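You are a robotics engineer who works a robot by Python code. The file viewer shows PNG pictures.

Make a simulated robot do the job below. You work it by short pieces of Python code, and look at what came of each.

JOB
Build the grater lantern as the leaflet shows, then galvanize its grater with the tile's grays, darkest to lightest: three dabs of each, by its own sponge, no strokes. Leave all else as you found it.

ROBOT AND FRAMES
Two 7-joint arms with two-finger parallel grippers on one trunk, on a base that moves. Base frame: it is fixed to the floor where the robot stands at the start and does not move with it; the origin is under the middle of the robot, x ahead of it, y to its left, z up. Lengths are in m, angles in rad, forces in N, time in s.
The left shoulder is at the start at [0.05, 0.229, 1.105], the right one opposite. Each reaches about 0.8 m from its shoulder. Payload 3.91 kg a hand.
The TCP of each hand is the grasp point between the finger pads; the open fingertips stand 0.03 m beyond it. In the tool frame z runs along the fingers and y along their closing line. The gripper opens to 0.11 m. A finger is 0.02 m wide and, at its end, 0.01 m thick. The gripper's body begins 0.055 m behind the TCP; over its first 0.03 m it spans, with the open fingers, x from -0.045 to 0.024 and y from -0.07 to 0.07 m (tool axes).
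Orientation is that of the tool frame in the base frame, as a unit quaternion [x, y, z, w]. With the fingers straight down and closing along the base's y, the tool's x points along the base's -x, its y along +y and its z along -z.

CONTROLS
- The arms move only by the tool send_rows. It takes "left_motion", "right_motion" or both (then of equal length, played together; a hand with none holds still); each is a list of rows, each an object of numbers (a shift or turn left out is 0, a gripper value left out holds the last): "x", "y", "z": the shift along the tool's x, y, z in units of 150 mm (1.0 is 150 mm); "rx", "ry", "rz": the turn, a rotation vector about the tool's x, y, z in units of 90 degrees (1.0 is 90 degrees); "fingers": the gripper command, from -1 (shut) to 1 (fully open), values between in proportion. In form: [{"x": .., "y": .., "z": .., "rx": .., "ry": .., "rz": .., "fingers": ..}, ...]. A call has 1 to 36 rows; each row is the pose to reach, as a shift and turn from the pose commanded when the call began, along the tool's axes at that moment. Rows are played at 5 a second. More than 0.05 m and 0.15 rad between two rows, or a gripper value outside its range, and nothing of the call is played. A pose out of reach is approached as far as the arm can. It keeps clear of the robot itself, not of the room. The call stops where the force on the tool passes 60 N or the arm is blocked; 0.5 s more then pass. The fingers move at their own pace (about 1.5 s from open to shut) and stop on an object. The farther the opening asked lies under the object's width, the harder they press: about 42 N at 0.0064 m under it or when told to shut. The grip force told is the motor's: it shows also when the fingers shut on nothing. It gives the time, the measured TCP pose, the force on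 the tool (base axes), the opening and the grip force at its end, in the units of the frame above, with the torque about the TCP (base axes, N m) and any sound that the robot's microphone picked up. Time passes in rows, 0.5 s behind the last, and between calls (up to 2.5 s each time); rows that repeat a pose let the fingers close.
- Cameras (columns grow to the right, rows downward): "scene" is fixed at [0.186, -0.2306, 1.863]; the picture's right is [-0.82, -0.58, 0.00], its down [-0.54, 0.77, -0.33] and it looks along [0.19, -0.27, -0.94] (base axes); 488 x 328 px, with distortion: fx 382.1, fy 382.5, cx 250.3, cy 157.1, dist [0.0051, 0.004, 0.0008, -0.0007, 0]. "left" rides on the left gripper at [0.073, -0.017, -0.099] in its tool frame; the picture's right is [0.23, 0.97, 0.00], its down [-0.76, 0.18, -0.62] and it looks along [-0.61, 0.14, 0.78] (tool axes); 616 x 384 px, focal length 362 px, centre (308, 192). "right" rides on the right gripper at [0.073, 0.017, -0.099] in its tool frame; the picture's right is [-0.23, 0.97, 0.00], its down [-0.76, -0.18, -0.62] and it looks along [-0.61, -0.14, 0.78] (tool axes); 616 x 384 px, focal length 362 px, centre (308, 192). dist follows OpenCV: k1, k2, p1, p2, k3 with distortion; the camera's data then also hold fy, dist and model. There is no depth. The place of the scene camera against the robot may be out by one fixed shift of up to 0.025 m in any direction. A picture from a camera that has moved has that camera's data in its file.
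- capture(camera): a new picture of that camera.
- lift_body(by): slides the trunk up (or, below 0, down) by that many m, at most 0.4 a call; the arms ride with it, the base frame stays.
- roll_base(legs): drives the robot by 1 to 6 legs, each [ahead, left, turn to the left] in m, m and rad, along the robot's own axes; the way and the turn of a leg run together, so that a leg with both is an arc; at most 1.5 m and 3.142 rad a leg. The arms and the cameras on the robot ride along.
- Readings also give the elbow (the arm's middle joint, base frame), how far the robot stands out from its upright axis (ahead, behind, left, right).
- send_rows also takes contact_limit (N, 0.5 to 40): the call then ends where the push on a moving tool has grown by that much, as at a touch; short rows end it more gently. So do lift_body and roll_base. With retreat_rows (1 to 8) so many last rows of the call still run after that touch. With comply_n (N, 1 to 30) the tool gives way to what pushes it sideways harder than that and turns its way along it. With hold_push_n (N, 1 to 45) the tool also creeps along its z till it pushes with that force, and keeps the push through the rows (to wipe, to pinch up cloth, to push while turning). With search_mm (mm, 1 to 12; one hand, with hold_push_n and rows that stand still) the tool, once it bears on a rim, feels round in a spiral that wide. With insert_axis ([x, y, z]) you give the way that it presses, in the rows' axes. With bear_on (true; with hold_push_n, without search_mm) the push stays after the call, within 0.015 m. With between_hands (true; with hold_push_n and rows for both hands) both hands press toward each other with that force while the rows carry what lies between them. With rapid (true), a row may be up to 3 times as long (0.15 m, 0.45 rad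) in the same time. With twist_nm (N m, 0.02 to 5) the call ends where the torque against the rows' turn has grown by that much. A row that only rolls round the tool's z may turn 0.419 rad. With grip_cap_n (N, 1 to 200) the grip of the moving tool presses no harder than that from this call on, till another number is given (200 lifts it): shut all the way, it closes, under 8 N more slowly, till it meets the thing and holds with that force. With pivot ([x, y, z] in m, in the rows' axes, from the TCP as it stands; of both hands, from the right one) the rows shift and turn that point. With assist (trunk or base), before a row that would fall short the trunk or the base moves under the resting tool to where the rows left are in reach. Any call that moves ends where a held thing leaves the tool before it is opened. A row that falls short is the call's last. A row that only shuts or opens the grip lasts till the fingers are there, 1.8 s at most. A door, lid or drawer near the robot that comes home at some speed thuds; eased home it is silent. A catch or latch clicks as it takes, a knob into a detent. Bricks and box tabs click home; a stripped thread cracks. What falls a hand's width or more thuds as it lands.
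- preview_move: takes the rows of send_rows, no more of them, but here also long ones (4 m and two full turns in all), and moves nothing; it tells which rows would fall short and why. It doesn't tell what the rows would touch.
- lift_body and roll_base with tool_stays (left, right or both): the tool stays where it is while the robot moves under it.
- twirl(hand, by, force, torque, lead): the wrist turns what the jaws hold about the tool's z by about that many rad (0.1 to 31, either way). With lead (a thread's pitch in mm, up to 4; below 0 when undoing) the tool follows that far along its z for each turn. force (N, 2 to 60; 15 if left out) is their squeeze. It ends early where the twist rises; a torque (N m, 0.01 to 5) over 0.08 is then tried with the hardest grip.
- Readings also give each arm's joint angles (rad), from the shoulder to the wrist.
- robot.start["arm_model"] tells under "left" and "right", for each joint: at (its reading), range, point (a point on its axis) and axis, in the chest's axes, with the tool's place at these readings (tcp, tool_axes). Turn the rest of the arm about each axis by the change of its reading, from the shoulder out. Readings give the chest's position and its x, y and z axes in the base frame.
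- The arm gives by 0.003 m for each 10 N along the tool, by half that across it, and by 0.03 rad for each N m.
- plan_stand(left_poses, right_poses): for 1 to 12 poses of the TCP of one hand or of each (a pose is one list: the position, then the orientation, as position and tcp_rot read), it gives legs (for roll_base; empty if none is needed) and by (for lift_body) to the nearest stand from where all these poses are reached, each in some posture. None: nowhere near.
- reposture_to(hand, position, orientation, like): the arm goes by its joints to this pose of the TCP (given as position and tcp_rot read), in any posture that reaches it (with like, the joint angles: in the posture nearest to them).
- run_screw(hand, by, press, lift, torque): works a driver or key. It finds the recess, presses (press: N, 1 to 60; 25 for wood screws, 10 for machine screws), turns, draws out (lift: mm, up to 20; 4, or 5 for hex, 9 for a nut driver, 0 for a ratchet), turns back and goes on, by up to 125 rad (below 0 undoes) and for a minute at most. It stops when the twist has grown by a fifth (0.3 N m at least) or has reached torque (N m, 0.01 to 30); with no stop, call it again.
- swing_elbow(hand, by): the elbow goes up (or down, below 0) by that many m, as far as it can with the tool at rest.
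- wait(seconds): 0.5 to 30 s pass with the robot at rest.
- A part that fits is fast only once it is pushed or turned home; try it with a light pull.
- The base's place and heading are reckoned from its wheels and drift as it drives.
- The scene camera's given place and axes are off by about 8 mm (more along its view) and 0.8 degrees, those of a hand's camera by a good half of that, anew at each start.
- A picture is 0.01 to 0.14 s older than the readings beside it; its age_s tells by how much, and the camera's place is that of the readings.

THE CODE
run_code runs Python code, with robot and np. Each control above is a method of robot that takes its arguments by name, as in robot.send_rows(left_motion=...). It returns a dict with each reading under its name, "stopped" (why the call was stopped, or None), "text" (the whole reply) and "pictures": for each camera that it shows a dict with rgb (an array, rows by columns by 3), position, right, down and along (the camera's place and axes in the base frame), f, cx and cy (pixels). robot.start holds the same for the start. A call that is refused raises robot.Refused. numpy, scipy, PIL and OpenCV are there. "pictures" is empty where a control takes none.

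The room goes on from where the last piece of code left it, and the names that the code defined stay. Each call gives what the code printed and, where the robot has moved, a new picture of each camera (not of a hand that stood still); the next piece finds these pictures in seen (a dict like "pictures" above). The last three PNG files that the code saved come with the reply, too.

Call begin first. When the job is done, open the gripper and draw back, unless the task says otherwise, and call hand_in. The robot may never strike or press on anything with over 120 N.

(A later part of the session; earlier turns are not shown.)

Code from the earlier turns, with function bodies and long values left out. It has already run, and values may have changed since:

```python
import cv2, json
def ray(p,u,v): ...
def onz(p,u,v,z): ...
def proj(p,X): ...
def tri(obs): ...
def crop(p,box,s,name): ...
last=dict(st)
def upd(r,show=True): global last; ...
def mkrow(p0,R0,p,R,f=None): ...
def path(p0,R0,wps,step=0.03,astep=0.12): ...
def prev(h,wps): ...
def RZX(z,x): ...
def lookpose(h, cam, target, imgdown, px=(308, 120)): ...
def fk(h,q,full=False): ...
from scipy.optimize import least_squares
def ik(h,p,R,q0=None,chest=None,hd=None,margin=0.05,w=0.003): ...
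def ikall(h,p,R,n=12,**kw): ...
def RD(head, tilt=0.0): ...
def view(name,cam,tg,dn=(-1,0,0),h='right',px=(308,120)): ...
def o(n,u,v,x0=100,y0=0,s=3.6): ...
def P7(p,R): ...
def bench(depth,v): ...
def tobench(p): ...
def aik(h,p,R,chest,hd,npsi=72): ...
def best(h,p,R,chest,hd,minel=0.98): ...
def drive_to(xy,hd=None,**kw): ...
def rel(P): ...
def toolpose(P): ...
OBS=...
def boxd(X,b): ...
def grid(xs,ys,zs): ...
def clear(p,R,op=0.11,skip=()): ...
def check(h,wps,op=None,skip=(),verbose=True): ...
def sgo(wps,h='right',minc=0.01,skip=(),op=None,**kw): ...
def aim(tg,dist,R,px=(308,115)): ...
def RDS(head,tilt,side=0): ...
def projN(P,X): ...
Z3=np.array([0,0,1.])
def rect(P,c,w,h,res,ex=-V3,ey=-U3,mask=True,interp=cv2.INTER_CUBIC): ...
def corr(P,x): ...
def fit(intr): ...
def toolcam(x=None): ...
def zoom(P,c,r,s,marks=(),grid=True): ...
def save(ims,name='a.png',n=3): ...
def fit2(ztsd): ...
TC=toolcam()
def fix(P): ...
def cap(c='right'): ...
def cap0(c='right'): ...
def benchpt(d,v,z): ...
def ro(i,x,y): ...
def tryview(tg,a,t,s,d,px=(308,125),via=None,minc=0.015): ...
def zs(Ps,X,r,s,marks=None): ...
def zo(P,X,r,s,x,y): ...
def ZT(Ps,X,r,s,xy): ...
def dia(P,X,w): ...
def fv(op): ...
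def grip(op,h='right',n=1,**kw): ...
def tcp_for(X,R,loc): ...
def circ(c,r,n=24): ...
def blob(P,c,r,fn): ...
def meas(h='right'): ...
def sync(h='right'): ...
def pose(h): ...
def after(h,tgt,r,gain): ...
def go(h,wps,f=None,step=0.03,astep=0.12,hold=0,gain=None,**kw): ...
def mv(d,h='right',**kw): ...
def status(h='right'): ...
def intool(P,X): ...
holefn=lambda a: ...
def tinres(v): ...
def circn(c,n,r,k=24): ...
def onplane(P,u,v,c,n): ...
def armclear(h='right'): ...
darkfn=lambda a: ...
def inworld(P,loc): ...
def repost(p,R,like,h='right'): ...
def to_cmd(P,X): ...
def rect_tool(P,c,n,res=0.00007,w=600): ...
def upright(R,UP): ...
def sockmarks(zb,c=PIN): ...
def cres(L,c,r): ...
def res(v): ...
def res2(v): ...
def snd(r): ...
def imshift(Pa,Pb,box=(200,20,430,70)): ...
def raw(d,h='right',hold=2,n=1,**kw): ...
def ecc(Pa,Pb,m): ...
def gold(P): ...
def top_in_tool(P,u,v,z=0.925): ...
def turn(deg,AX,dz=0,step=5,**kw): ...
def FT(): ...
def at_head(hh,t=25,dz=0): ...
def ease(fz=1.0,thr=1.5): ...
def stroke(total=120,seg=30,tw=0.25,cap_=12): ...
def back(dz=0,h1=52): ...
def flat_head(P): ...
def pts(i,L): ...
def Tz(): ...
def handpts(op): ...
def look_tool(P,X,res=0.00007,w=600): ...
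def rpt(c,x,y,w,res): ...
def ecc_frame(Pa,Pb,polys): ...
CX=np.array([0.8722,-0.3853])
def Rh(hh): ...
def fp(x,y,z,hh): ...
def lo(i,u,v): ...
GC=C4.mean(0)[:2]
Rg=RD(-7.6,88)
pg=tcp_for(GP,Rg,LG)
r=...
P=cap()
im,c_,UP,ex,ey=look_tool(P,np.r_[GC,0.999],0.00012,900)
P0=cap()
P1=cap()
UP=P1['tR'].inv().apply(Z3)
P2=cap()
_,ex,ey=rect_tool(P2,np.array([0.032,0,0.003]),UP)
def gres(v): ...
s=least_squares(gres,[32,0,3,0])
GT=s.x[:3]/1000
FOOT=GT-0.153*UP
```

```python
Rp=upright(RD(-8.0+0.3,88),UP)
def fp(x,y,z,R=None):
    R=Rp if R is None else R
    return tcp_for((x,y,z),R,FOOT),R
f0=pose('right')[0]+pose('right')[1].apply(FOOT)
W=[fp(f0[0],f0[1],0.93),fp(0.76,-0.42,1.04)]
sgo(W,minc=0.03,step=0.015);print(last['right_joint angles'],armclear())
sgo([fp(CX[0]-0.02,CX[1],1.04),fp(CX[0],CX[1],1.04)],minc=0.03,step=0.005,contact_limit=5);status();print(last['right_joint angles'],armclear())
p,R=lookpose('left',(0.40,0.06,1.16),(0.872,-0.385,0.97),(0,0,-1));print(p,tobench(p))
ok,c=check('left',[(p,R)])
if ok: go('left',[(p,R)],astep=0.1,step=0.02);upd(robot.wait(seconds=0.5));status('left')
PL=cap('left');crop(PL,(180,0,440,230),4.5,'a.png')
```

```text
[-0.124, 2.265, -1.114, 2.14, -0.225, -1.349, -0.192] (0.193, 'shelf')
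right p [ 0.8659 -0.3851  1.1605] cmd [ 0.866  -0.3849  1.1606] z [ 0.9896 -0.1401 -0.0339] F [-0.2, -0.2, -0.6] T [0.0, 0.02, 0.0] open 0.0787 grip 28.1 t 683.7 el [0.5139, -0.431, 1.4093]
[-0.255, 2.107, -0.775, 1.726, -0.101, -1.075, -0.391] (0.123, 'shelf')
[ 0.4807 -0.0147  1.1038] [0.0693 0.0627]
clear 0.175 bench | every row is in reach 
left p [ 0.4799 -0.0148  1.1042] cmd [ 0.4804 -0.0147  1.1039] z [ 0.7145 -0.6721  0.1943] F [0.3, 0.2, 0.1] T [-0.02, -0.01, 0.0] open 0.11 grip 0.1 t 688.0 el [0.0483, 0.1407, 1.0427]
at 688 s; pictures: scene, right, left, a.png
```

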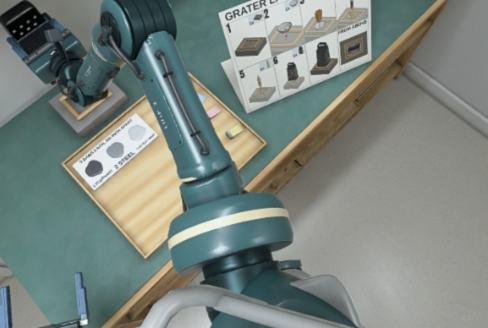

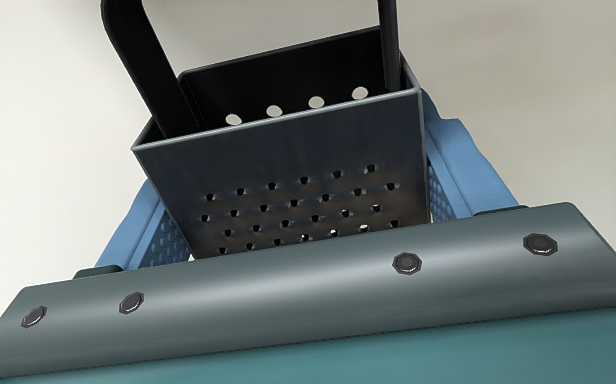

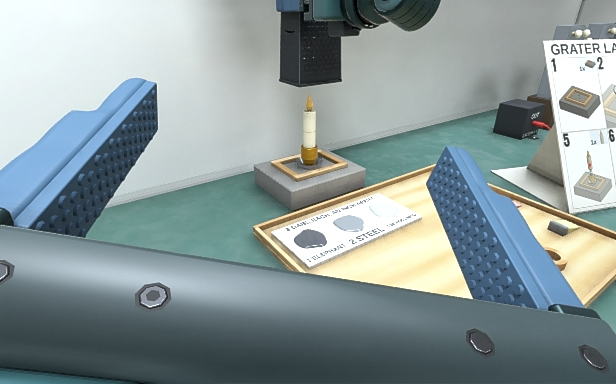

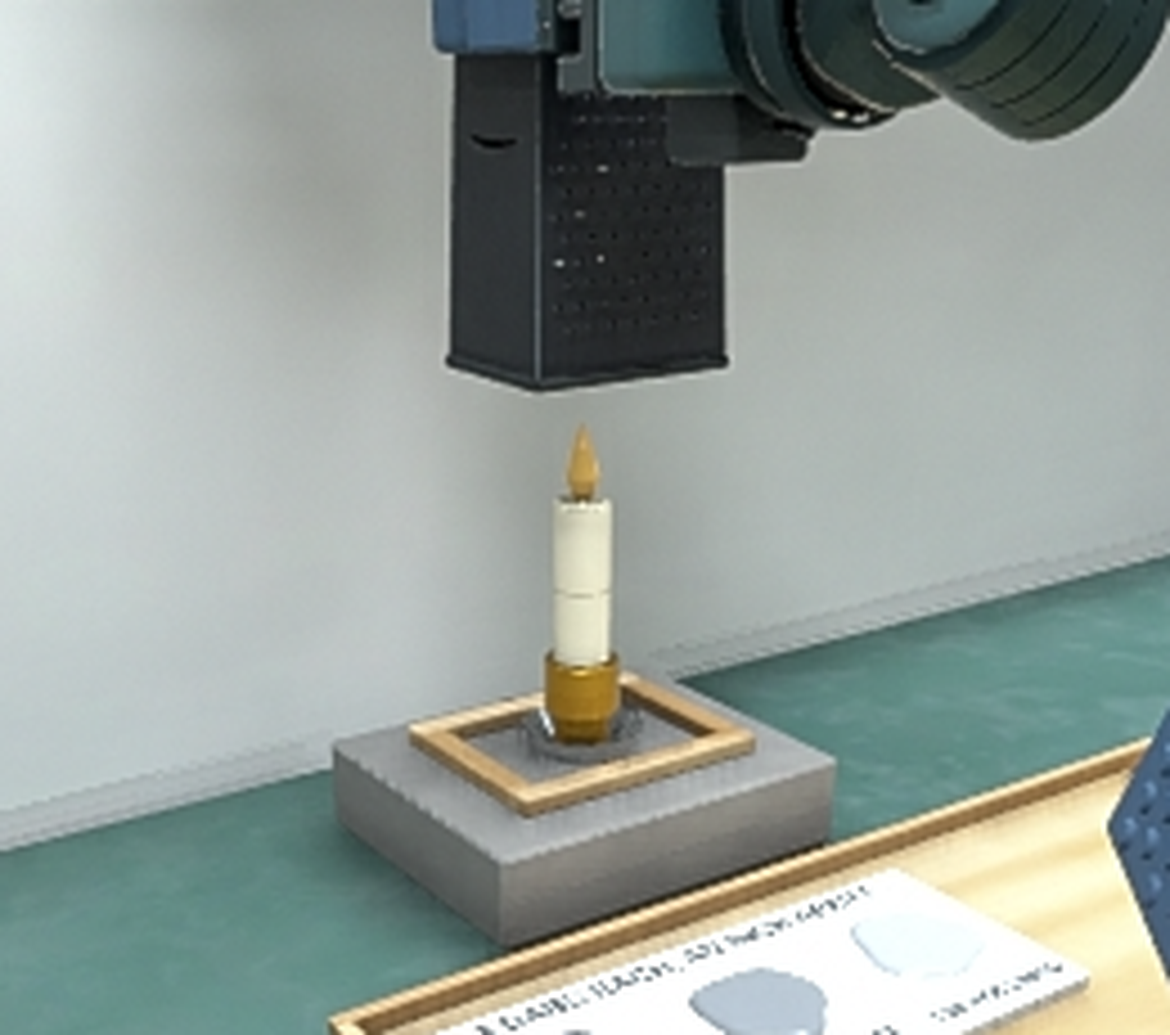

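```python
import inspect
print(status('right'))
print(pose('right'))
print(FOOT, UP, CX)
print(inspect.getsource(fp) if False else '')
print(fp(CX[0],CX[1],1.04))
print(last.keys())
print(last['text'][:1500])
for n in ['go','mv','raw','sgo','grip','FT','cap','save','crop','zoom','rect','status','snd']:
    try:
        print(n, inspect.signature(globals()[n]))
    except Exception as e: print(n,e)
print(OBS)
```

```text
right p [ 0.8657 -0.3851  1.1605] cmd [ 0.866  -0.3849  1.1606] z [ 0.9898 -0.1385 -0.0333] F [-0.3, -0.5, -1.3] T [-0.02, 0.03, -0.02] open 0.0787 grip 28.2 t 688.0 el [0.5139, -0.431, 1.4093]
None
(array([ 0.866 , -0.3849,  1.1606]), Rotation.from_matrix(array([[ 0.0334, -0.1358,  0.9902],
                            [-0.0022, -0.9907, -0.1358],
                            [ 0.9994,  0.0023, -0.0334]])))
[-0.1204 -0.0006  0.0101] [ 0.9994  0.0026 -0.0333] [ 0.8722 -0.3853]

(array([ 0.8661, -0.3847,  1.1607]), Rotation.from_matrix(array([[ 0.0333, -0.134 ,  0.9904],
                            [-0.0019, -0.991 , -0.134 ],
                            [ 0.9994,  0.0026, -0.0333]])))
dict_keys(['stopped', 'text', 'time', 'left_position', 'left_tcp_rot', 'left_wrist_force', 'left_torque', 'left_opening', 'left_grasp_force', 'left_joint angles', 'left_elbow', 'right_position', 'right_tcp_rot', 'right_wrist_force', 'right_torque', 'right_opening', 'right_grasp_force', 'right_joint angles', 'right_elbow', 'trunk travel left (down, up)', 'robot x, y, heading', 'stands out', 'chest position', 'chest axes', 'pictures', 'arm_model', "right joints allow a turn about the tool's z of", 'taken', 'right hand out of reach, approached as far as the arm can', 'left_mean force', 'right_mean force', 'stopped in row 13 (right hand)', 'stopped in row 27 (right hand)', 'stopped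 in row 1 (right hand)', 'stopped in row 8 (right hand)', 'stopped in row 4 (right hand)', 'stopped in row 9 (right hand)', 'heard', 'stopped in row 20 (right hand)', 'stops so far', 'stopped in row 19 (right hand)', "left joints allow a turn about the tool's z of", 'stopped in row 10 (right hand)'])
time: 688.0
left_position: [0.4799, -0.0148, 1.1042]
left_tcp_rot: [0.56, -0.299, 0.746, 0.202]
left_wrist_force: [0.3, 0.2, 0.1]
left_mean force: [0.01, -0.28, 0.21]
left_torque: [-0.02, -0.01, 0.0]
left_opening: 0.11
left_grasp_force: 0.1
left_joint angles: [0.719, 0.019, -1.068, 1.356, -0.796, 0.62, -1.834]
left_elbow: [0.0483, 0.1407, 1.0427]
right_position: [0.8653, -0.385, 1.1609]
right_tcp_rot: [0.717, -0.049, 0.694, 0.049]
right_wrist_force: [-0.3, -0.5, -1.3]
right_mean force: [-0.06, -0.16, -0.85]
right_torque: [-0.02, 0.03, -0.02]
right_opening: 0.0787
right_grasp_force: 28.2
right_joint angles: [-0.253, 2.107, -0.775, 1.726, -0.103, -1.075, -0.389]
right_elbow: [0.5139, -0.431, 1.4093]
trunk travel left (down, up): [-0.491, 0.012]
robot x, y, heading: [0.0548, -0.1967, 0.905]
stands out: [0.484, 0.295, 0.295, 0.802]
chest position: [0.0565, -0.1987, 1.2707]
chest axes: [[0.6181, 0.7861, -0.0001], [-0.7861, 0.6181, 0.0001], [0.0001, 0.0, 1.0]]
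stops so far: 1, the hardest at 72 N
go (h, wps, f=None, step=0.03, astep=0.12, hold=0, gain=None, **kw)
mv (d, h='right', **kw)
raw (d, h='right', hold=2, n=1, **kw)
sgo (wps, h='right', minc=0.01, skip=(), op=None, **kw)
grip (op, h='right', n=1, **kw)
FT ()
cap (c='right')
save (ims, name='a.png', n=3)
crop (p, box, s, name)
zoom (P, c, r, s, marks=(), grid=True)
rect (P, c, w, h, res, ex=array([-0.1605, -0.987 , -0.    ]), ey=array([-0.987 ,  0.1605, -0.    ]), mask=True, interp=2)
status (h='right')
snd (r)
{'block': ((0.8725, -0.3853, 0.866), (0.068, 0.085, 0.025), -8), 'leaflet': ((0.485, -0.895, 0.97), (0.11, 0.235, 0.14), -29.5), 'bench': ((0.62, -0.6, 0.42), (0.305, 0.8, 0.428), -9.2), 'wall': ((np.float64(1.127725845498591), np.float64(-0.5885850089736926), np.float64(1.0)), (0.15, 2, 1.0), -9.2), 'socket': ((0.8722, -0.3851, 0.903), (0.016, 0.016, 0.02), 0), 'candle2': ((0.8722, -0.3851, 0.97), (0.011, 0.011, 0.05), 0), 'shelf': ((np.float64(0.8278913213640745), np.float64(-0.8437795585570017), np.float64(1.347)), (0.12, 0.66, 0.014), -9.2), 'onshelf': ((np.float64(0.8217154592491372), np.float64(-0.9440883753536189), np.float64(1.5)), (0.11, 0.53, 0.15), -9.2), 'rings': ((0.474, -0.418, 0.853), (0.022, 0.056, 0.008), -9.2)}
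at 688 s; pictures: none, as the robot has not moved
```

```python
p,R=fp(CX[0],CX[1],0.93)
r=go('right',[(p,R)],step=0.012,hold=2,contact_limit=3)
print(r['stopped']); status('right'); print(last['right_joint angles'])
P=cap('left'); S=cap('scene'); Rr=cap('right')
from PIL import Image
Image.fromarray(P['rgb']).resize((1232,768),Image.LANCZOS).save('l.png')
```

```text
None
right p [ 0.8651 -0.3847  1.0499] cmd [ 0.8658 -0.3847  1.0504] z [ 0.9908 -0.1313 -0.0333] F [-0.1, 0.4, -0.6] T [-0.02, -0.01, 0.01] open 0.0787 grip 27.9 t 693.0 el [0.527, -0.4701, 1.2952]
[-0.431, 1.707, -0.508, 1.536, -0.323, -1.143, -0.532]
at 693 s; pictures: scene, right, l.png
```

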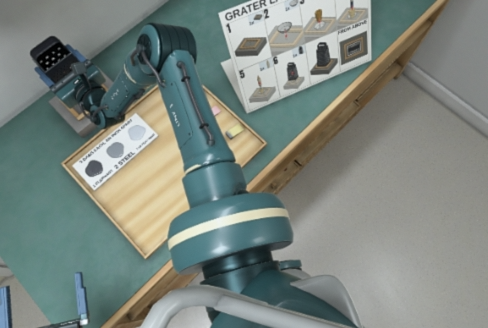

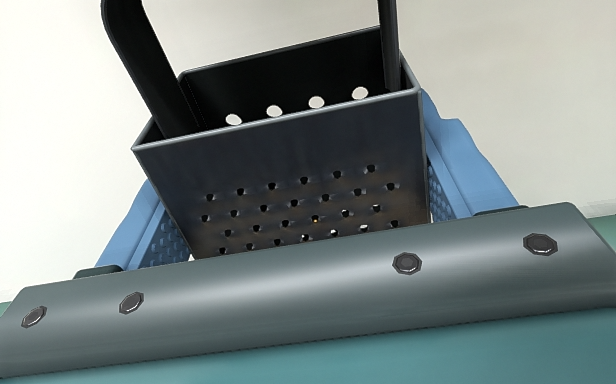

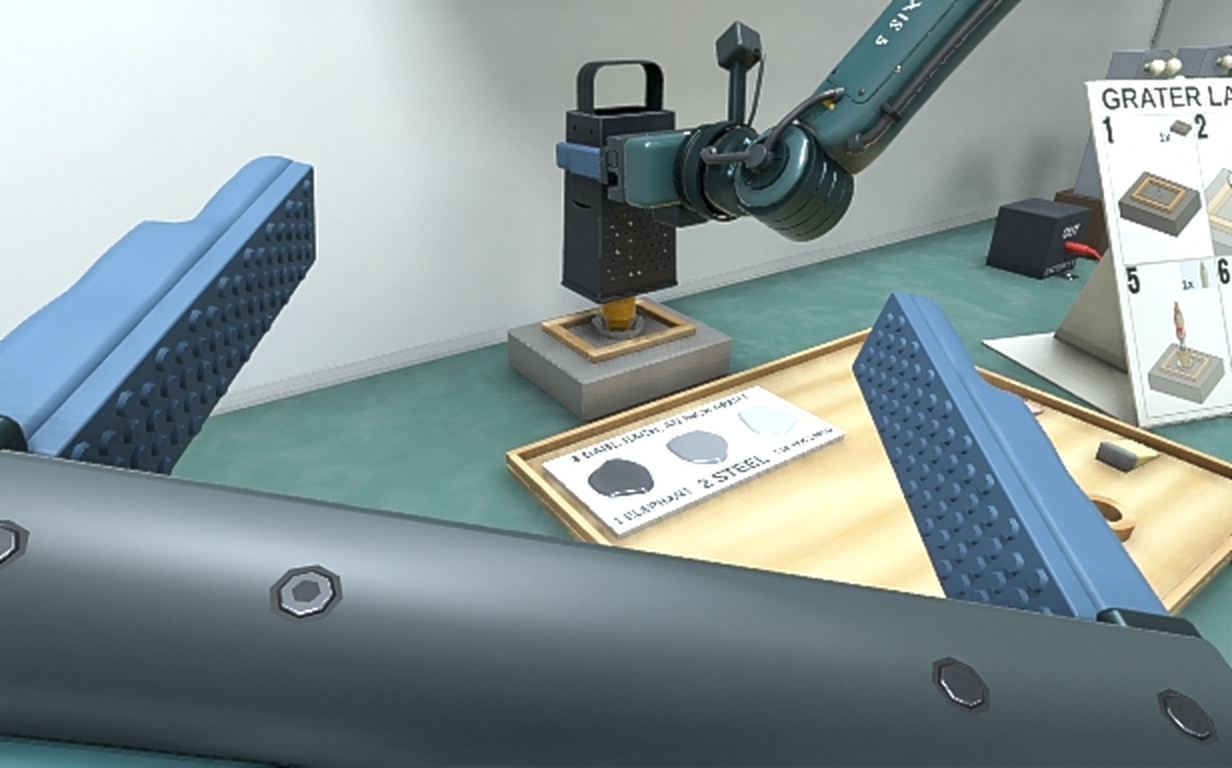

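```python
p,R=fp(CX[0],CX[1],0.894)
r=go('right',[(p,R)],step=0.008,hold=2,contact_limit=3)
print(r['stopped']); status('right'); print(last['right_joint angles'], armclear())
P=cap('left')
im=Image.fromarray(P['rgb']).crop((240,110,380,215)).resize((1120,840),Image.LANCZOS); im.save('l.png')
```

```text
None
right p [ 0.8655 -0.3848  1.0137] cmd [ 0.8661 -0.3847  1.0147] z [ 0.9907 -0.1314 -0.0353] F [0.4, -0.4, -0.7] T [0.04, 0.0, 0.0] open 0.0787 grip 27.5 t 695.0 el [0.5141, -0.4861, 1.2375]
[-0.387, 1.508, -0.428, 1.445, -0.461, -1.098, -0.642] (0.118, 'bench')
at 695 s; pictures: scene, right, l.png
```

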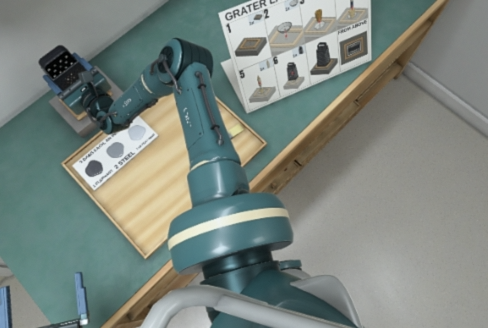

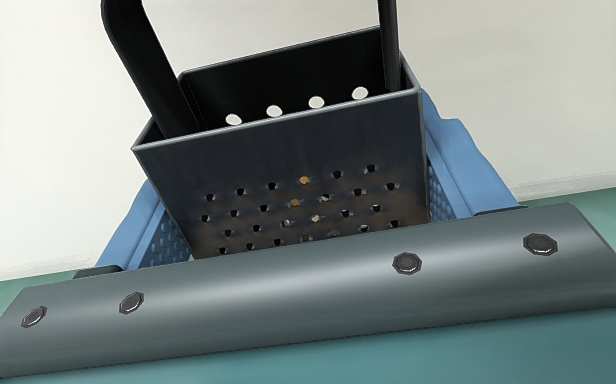

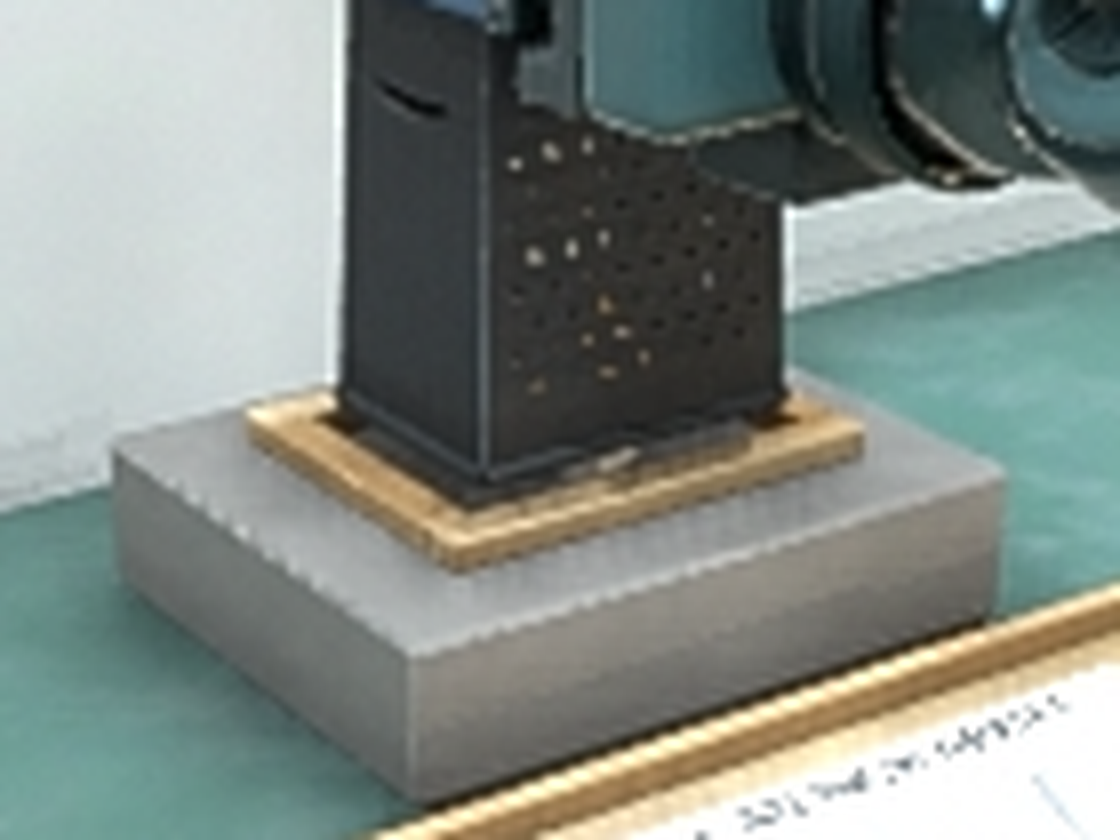

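```python
p,R=fp(CX[0],CX[1],0.877)
r=go('right',[(p,R)],step=0.0015,hold=2,contact_limit=3)
print(r['stopped'], snd(r)); status('right')
pm=np.array(last['right_position']); print('foot z', (pm+R.apply(FOOT)))
P=cap('left')
im=Image.fromarray(P['rgb']).crop((240,110,380,215)).resize((1120,840),Image.LANCZOS); im.save('l.png')
```

```text
STOPPED: stopped in row 7 (right hand): the force on the tool changed by as much as was asked; the commanded pose now lies on the row's line, as far along as the tool got
stopped in row 7 (right hand): the force on the tool changed by as much as was asked; the commanded pose now lies on the row's line, as far along as the tool got None
right p [ 0.8671 -0.3846  1.009 ] cmd [ 0.8671 -0.3846  1.009 ] z [ 0.9906 -0.1324 -0.0341] F [1.3, 0.2, -0.4] T [0.01, -0.02, -0.02] open 0.0787 grip 27.0 t 697.0 el [0.5114, -0.49, 1.2283]
foot z [ 0.873  -0.3848  0.8884]
at 697 s; pictures: scene, right, l.png
```

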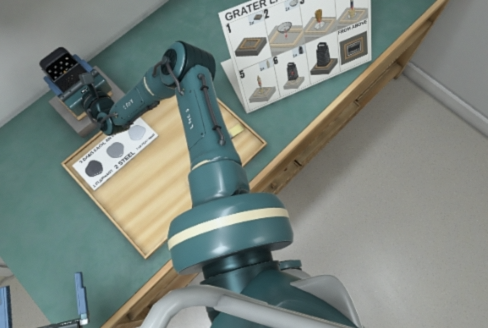

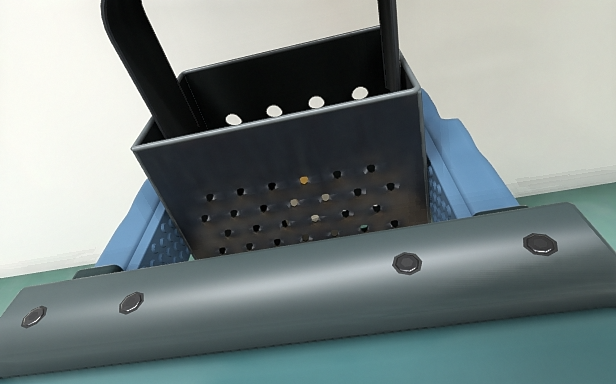

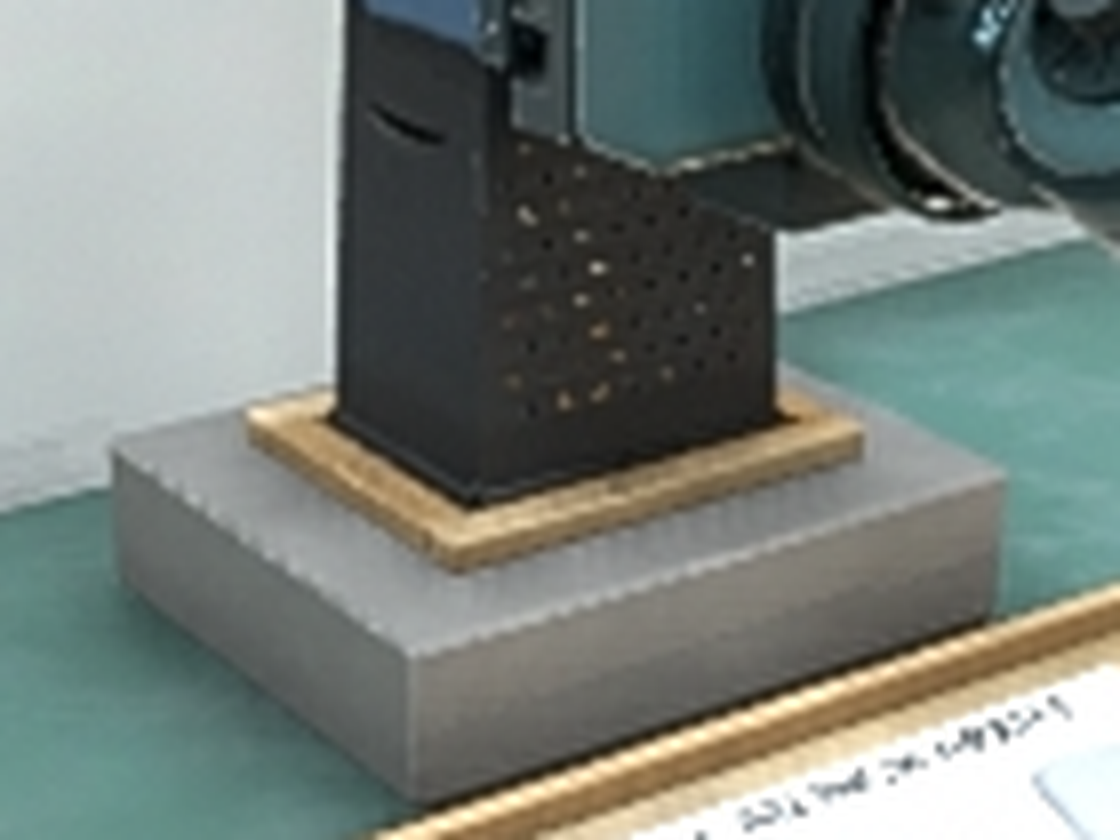

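```python
def rest(s=1.0):
    r=robot.wait(seconds=s); upd(r); 
    F=np.array(r['right_mean force']);T=np.array(r['right_torque']); return F,T
F0,T0=rest(); print(F0,T0,last['right_position'])
for i in range(3):
    r=mv([0,0,-0.0008],hold=2); F,T=rest(); print(F,T,last['right_position'], snd(r))
    if F[2]>4: break
```

```text
[ 0.75  0.98 -0.54] [ 0.15 -0.07 -0.02] [0.8665, -0.3845, 1.0092]
[ 1.03  1.37 -1.77] [ 0.11 -0.14 -0.07] [0.8662, -0.3842, 1.0071] None
[ 0.38  0.95 -0.39] [ 0.09 -0.04 -0.12] [0.8662, -0.3849, 1.0058] None
[ 0.82  0.77 -0.48] [ 0.09 -0.07 -0.07] [0.8662, -0.3849, 1.0058] None
at 703 s; pictures: scene
```

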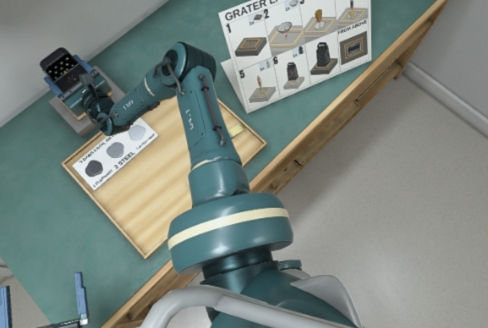

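```python
print(pose('right')[0])
for i in range(8):
    r=mv([0.0001 if i<3 else 0,0.0002 if i<3 else 0,-0.001],hold=2); F,T=rest(0.6); print(F,T,last['right_position'],pose('right')[0], snd(r))
    if F[2]>3: break
P=cap('left')
im=Image.fromarray(P['rgb']).crop((240,110,380,215)).resize((1120,840),Image.LANCZOS); im.save('l.png')
```

```text
[ 0.8671 -0.3846  1.0066]
[ 1.57  0.45 -0.24] [ 0.03 -0.17 -0.07] [0.8654, -0.3824, 1.0047] [ 0.8672 -0.3844  1.0056] None
[ 1.16  0.63 -0.75] [ 0.05 -0.1  -0.05] [0.8663, -0.3836, 1.0037] [ 0.8673 -0.3842  1.0046] None
[ 0.27  0.22 -0.26] [ 0.06 -0.07 -0.02] [0.8649, -0.3824, 1.0028] [ 0.8674 -0.384   1.0036] None
SOUND ['heard: snap']
[ 1.2   1.88 -1.85] [0.   0.24 0.07] [0.8661, -0.3826, 1.0023] [ 0.8674 -0.384   1.0026] None
[1.67 2.26 1.25] [-0.01  0.24 -0.02] [0.8661, -0.3826, 1.0023] [ 0.8674 -0.384   1.0016] None
[2.39 2.37 1.62] [0.19 0.36 0.32] [0.8661, -0.3826, 1.0023] [ 0.8674 -0.384   1.0006] None
[-0.42 -0.25  5.76] [ 0.02 -0.15 -0.15] [0.8661, -0.3826, 1.0023] [ 0.8674 -0.384   0.9996] None
at 712 s; pictures: scene, right, l.png
```

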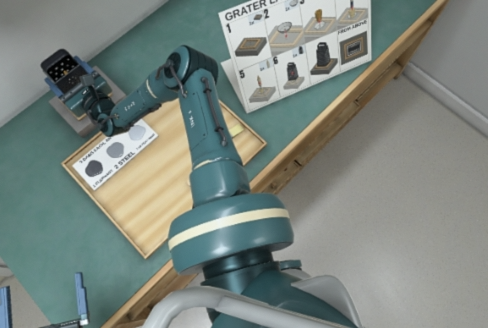

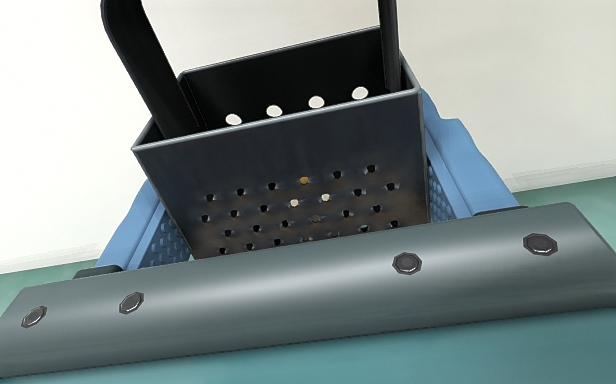

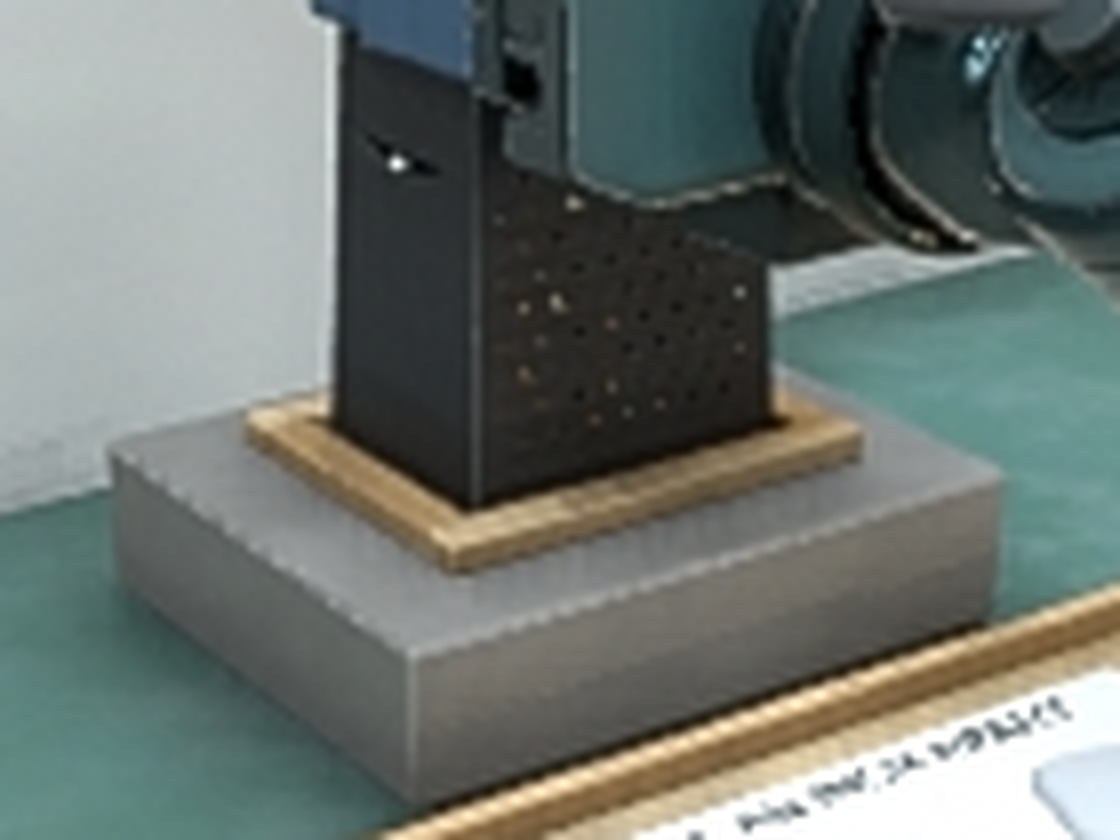

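```python
for i in range(6):
    r=mv([0,0,0.001],hold=2); F,T=rest(0.6); print(F,T,last['right_position'],pose('right')[0], snd(r))
    if F[2]<-3.2: break
P=cap('left')
im=Image.fromarray(P['rgb']).crop((240,110,380,215)).resize((1120,840),Image.LANCZOS); im.save('l.png')
```

```text
[-0.34  0.39  4.31] [-0.03  0.18 -0.16] [0.8661, -0.3826, 1.0023] [ 0.8674 -0.384   1.0006] None
[ 1.4   3.75 -0.28] [0.21 0.31 0.28] [0.8661, -0.3826, 1.0023] [ 0.8674 -0.384   1.0016] None
[ 0.16  1.87 -2.4 ] [-0.09 -0.21 -0.28] [0.8661, -0.3826, 1.0023] [ 0.8674 -0.384   1.0026] None
[-0.47  1.29 -6.2 ] [-0.15 -0.29 -0.36] [0.8661, -0.3826, 1.0024] [ 0.8674 -0.384   1.0036] None
at 717 s; pictures: scene, l.png
```

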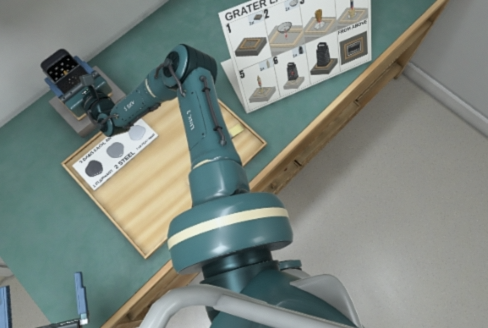

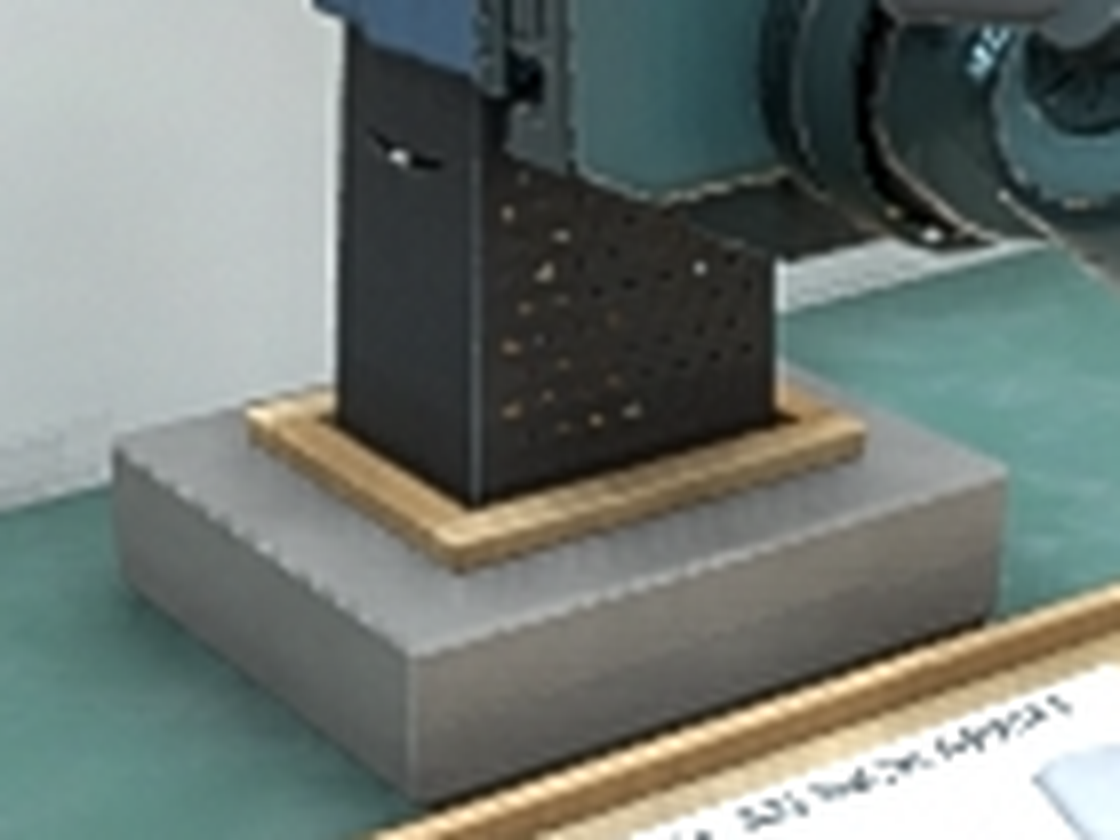

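```python
r=mv([0,0,-0.002],hold=2)
GR_TCP=pose('right')
r=grip(0.11); r=grip(0.11); status('right')
p,R=pose('right')
zt=R.apply([0,0,1]); zt[2]=0; zt/=np.linalg.norm(zt)
r=go('right',[(p-zt*0.075+np.array([0,0,0.0]),R)],step=0.01,hold=2,contact_limit=4)
print(r['stopped']); status('right'); print(last['right_joint angles'])
P=cap('left')
Image.fromarray(P['rgb']).resize((1232,768),Image.LANCZOS).save('l.png')
```

```text
open 0.1098 grip 0.0
open 0.1098 grip 0.1
right p [ 0.866  -0.3839  1.0014] cmd [ 0.8674 -0.384   1.0016] z [ 0.9904 -0.1335 -0.0359] F [-0.5, -0.4, 0.8] T [0.04, -0.03, -0.02] open 0.1098 grip 0.1 t 719.1 el [0.5062, -0.4886, 1.2205]
None
right p [ 0.7914 -0.3735  1.0003] cmd [ 0.793  -0.374   1.0016] z [ 0.9905 -0.1329 -0.0348] F [0.0, 0.1, 0.3] T [0.0, 0.0, -0.05] open 0.1098 grip 0.0 t 722.7 el [0.5224, -0.4786, 1.2637]
[-0.504, 1.609, -0.522, 1.714, -0.403, -1.388, -0.543]
at 723 s; pictures: scene, right, l.png
```

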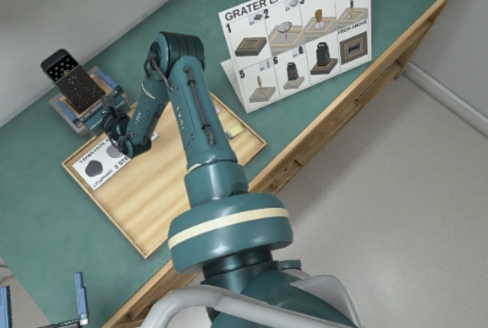

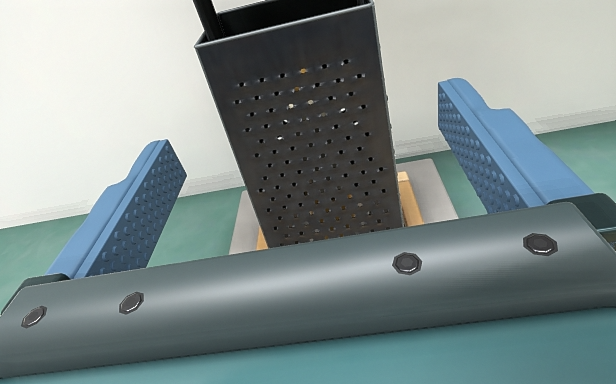

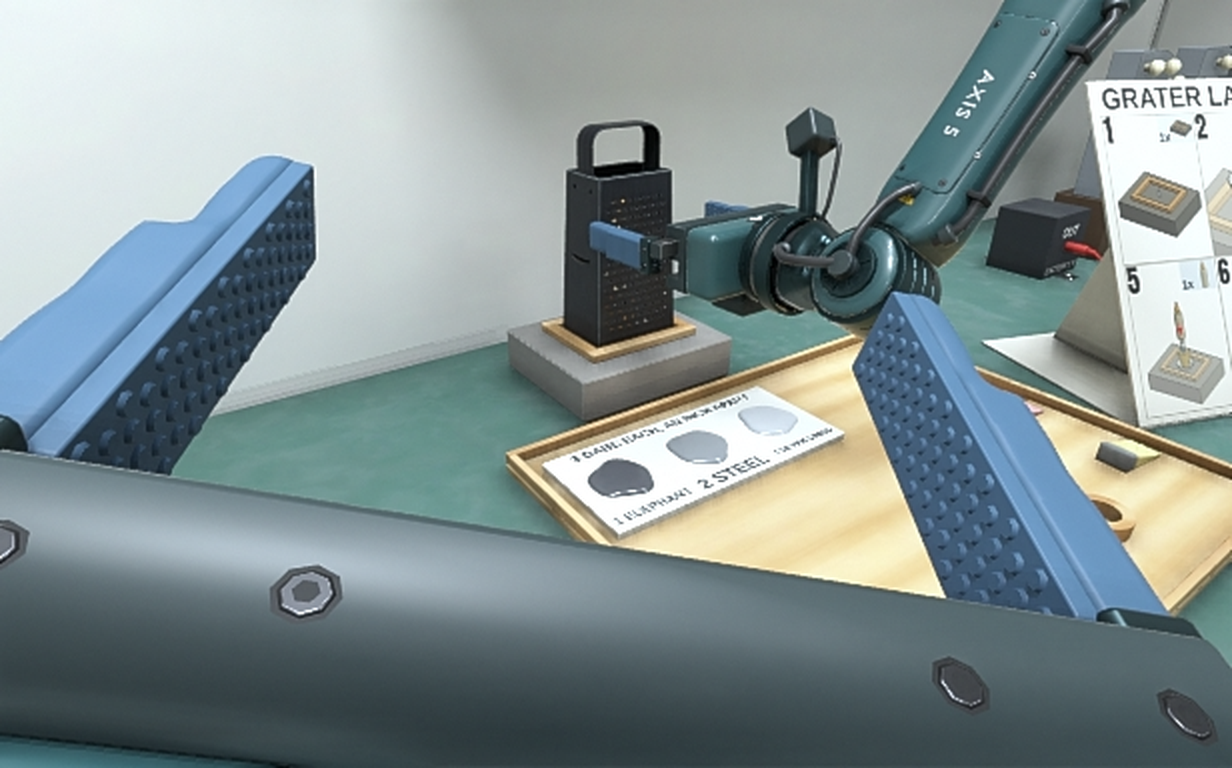

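```python
G1=cap('right')
OBS.pop('candle2',None); OBS.pop('socket',None)
OBS['grater']=((0.8722,-0.3851,0.978),(0.033,0.045,0.097),-8)
p,R=pose('right')
wps=[(np.array([0.74,-0.365,1.05]),RD(-8,75)),(np.array([0.72,-0.36,1.04]),RD(-8,55))]
for p_,R_ in wps:
    Q,E,M=aik('right',p_,R_) if False else (None,None,None)
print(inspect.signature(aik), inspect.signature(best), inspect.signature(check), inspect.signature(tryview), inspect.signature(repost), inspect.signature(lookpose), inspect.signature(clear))
print(check(wps) if True else '')
```

```text
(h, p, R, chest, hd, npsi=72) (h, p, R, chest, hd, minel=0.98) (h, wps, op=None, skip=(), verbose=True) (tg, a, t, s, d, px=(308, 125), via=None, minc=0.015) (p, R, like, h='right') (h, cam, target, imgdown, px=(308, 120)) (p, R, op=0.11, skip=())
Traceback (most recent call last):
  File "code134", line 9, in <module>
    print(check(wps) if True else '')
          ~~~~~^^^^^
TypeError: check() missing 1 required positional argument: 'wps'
at 723 s; pictures: none, as the robot has not moved
```

```python
print(check('right',wps))
r=sgo(wps,hold=2); status('right'); print(last['right_joint angles'])
G2=cap('right')
Image.fromarray(G2['rgb']).resize((1232,768),Image.LANCZOS).save('r.png')
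```

```text
clear 0.028 grater | every row is in reach 
(True, (0.028332156071100543, 'grater'))
right p [ 0.7178 -0.3601  1.0381] cmd [ 0.7193 -0.36    1.0394] z [ 0.81   -0.1172 -0.5746] F [0.7, 0.4, -0.2] T [0.01, -0.01, 0.0] open 0.1098 grip 0.0 t 724.5 el [0.5106, -0.3994, 1.4411]
[-0.339, 2.244, -0.84, 2.161, 0.099, -0.899, -0.314]
at 725 s; pictures: scene, right, r.png
```

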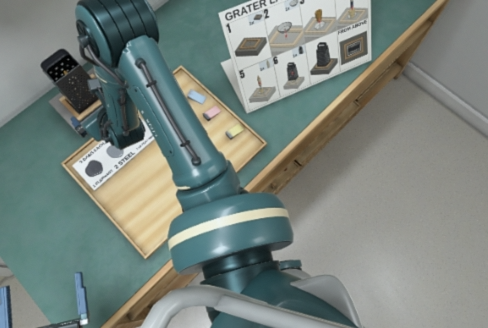

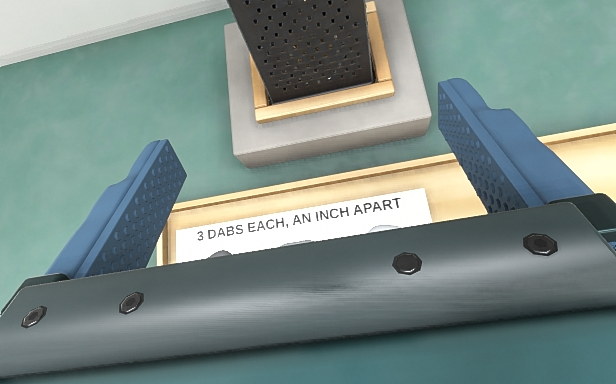

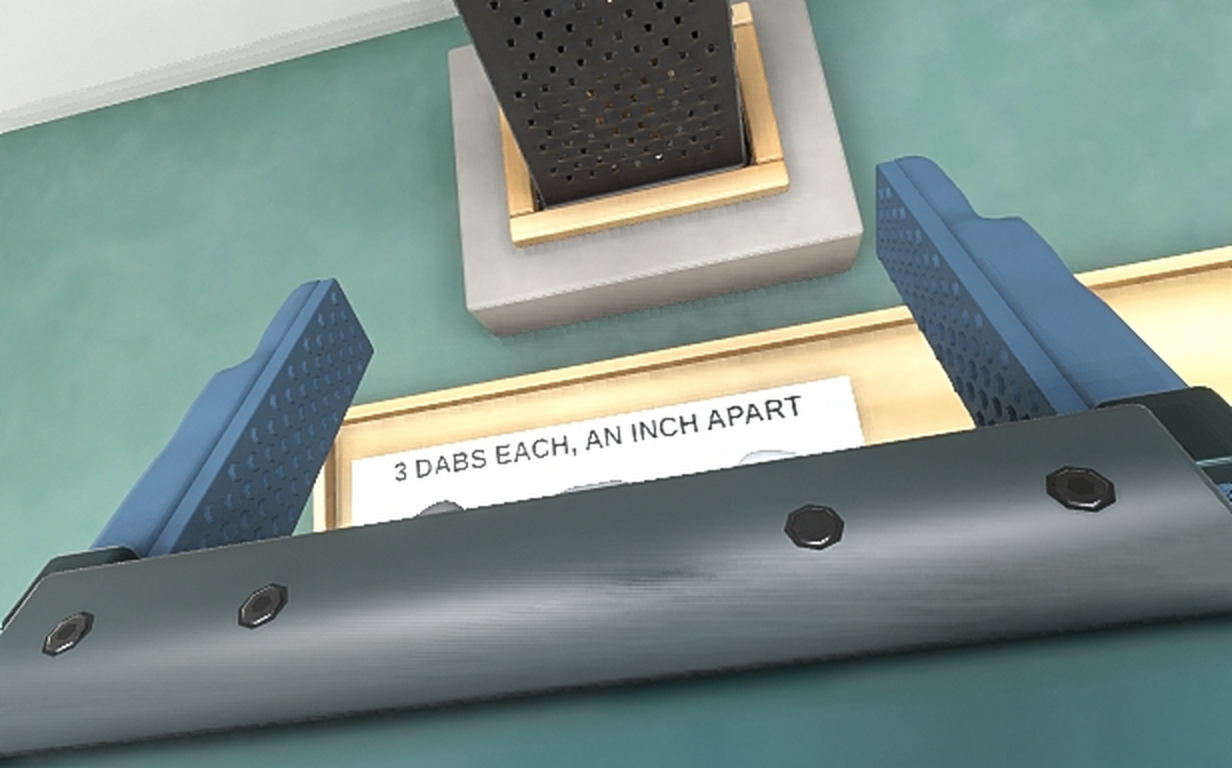

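```python
wps=[(np.array([0.715,-0.33,0.985]),RD(-9,32))]
print(check('right',wps))
r=sgo(wps,hold=2); status('right'); print(last['right_joint angles'])
G3=cap('right')
Image.fromarray(G3['rgb']).resize((1232,768),Image.LANCZOS).save('r.png')
ch=np.array(last['chest position']); hd=last['robot x, y, heading'][2]
Q,E,M=aik('right',*pose('right'),ch,hd); print(Q.shape,E.shape,M.shape); i=np.argsort(-M)[:5]; print(Q[i],E[i],M[i])
print(best('right',*pose('right'),ch,hd))
```

```text
clear 0.094 grater | every row is in reach 
(True, (0.09383702553165314, 'grater'))
right p [ 0.7155 -0.3299  0.984 ] cmd [ 0.715 -0.33   0.985] z [ 0.5206 -0.0858 -0.8495] F [0.2, 0.1, -0.6] T [-0.02, -0.01, 0.0] open 0.1098 grip 0.1 t 725.9 el [0.5289, -0.3496, 1.43]
[-0.581, 2.318, -0.654, 1.969, 0.464, -0.386, -0.459]
(165, 7) (165, 3) (165,)
[[-0.5466  0.8539  0.6564  1.966   0.5456 -1.45   -2.1799]
 [ 0.9284  1.8257 -1.4943  1.966   0.8233 -0.9224 -1.516 ]
 [ 1.2112  1.8283 -1.7181  1.966   0.8126 -0.9762 -1.578 ]
 [ 1.4752  1.8461 -1.9228  1.966   0.7984 -1.0293 -1.6385]
 [-0.0807  1.9955 -0.7841  1.966   0.8046 -0.6516 -1.1598]] [[ 0.4019 -0.52    1.097 ]
 [ 0.4772 -0.5266  1.3079]
 [ 0.4704 -0.535   1.2897]
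 [ 0.4634 -0.5416  1.2709]
 [ 0.507  -0.4615  1.3847]] [0.5473 0.5473 0.5473 0.5473 0.5473]
0.547296397539005
at 726 s; pictures: scene, right, r.png
```

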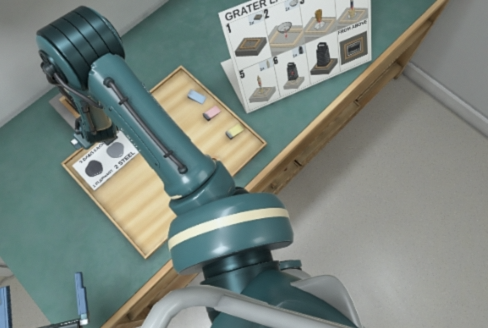

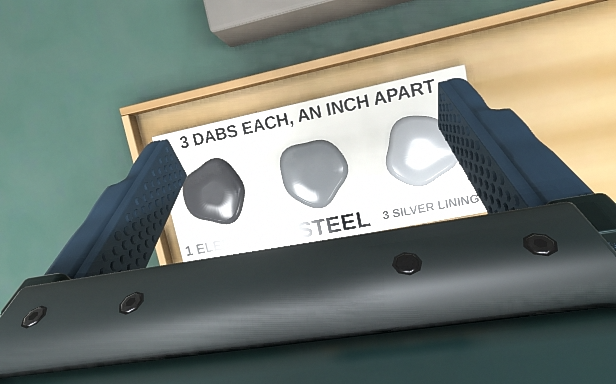

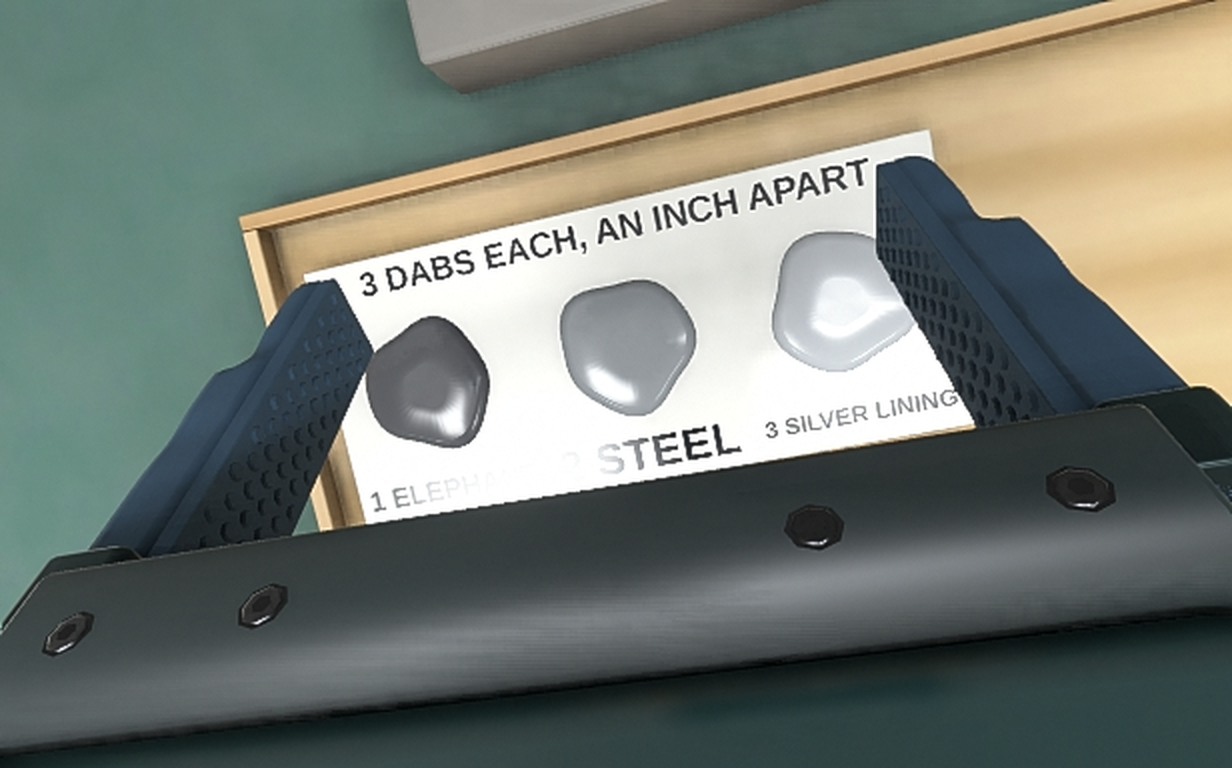

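```python
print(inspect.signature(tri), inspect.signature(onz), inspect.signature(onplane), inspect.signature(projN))
h=lambda u,v:((u+0.5)/2-0.5,(v+0.5)/2-0.5)
try:
    print(tri([(G2,h(849,376)),(G3,h(931,130))]))
    print(tri([(G2,h(352,460)),(G3,h(304,273))]))
except Exception as e: print('tri',e)
for n,uv in [('dark',(428,382)),('mid',(628,346)),('light',(845,300))]:
    print(n,onz(G3,h(*uv),0.8545))
```

```text
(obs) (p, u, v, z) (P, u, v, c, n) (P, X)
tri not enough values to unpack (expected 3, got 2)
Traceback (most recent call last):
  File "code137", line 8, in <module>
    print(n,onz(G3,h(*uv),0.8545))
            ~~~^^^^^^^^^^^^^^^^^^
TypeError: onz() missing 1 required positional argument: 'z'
at 726 s; pictures: none, as the robot has not moved
```

```python
hh=lambda u,v:((u+0.5)/2-0.5,(v+0.5)/2-0.5)
print(tri([(G2,*hh(849,376)),(G3,*hh(931,130))]))
print(tri([(G2,*hh(352,460)),(G3,*hh(304,273))]))
for n,uv in [('dark',(428,382)),('mid',(628,346)),('light',(845,300))]:
    print(n,onz(G3,*hh(*uv),0.8545))
# grater corners
print('foot L',onz(G2,*hh(541,209),0.8895),'foot R',onz(G2,*hh(746,165),0.8895))
print('frame',onz(G2,*hh(511,218),0.8895),onz(G2,*hh(785,160),0.8895),onz(G2,*hh(513,238),0.8895),onz(G2,*hh(789,184),0.8895))
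UG=np.array([np.cos(np.radians(-8)),np.sin(np.radians(-8)),0]); VG=np.array([-UG[1],UG[0],0])
C0=np.array([0.8722,-0.3851,0.881])
for uv in [(197,46),(372,4)]:
    X=onz(G1,*uv,1.033); print(X,(X-C0)@UG,(X-C0)@VG)
for uv in [(541,209),(746,165)]:
    X=onz(G2,*hh(*uv),0.8895); print(X,(X-C0)@UG,(X-C0)@VG)
```

```text
(array([ 0.7436, -0.4401,  0.8458]), [0.0006, 0.0006])
(array([ 0.775 , -0.2145,  0.8494]), [0.0013, 0.0013])
dark [ 0.7211 -0.2453  0.8545]
mid [ 0.7091 -0.3195  0.8545]
light [ 0.6993 -0.3945  0.8545]
foot L [ 0.8425 -0.3377  0.8895] foot R [ 0.8307 -0.4238  0.8895]
frame [ 0.8432 -0.3242  0.8895] [ 0.8271 -0.4389  0.8895] [ 0.8337 -0.3229  0.8895] [ 0.8162 -0.4369  0.8895]
[ 0.855  -0.3442  1.033 ] -0.022698795614389287 0.03807516960376055
[ 0.8451 -0.4186  1.033 ] -0.022203462354987432 -0.03699631420303342
[ 0.8425 -0.3377  0.8895] -0.03598490078050847 0.042846581287970434
[ 0.8307 -0.4238  0.8895] -0.035735827917754454 -0.04408656275959324
at 726 s; pictures: none, as the robot has not moved
```

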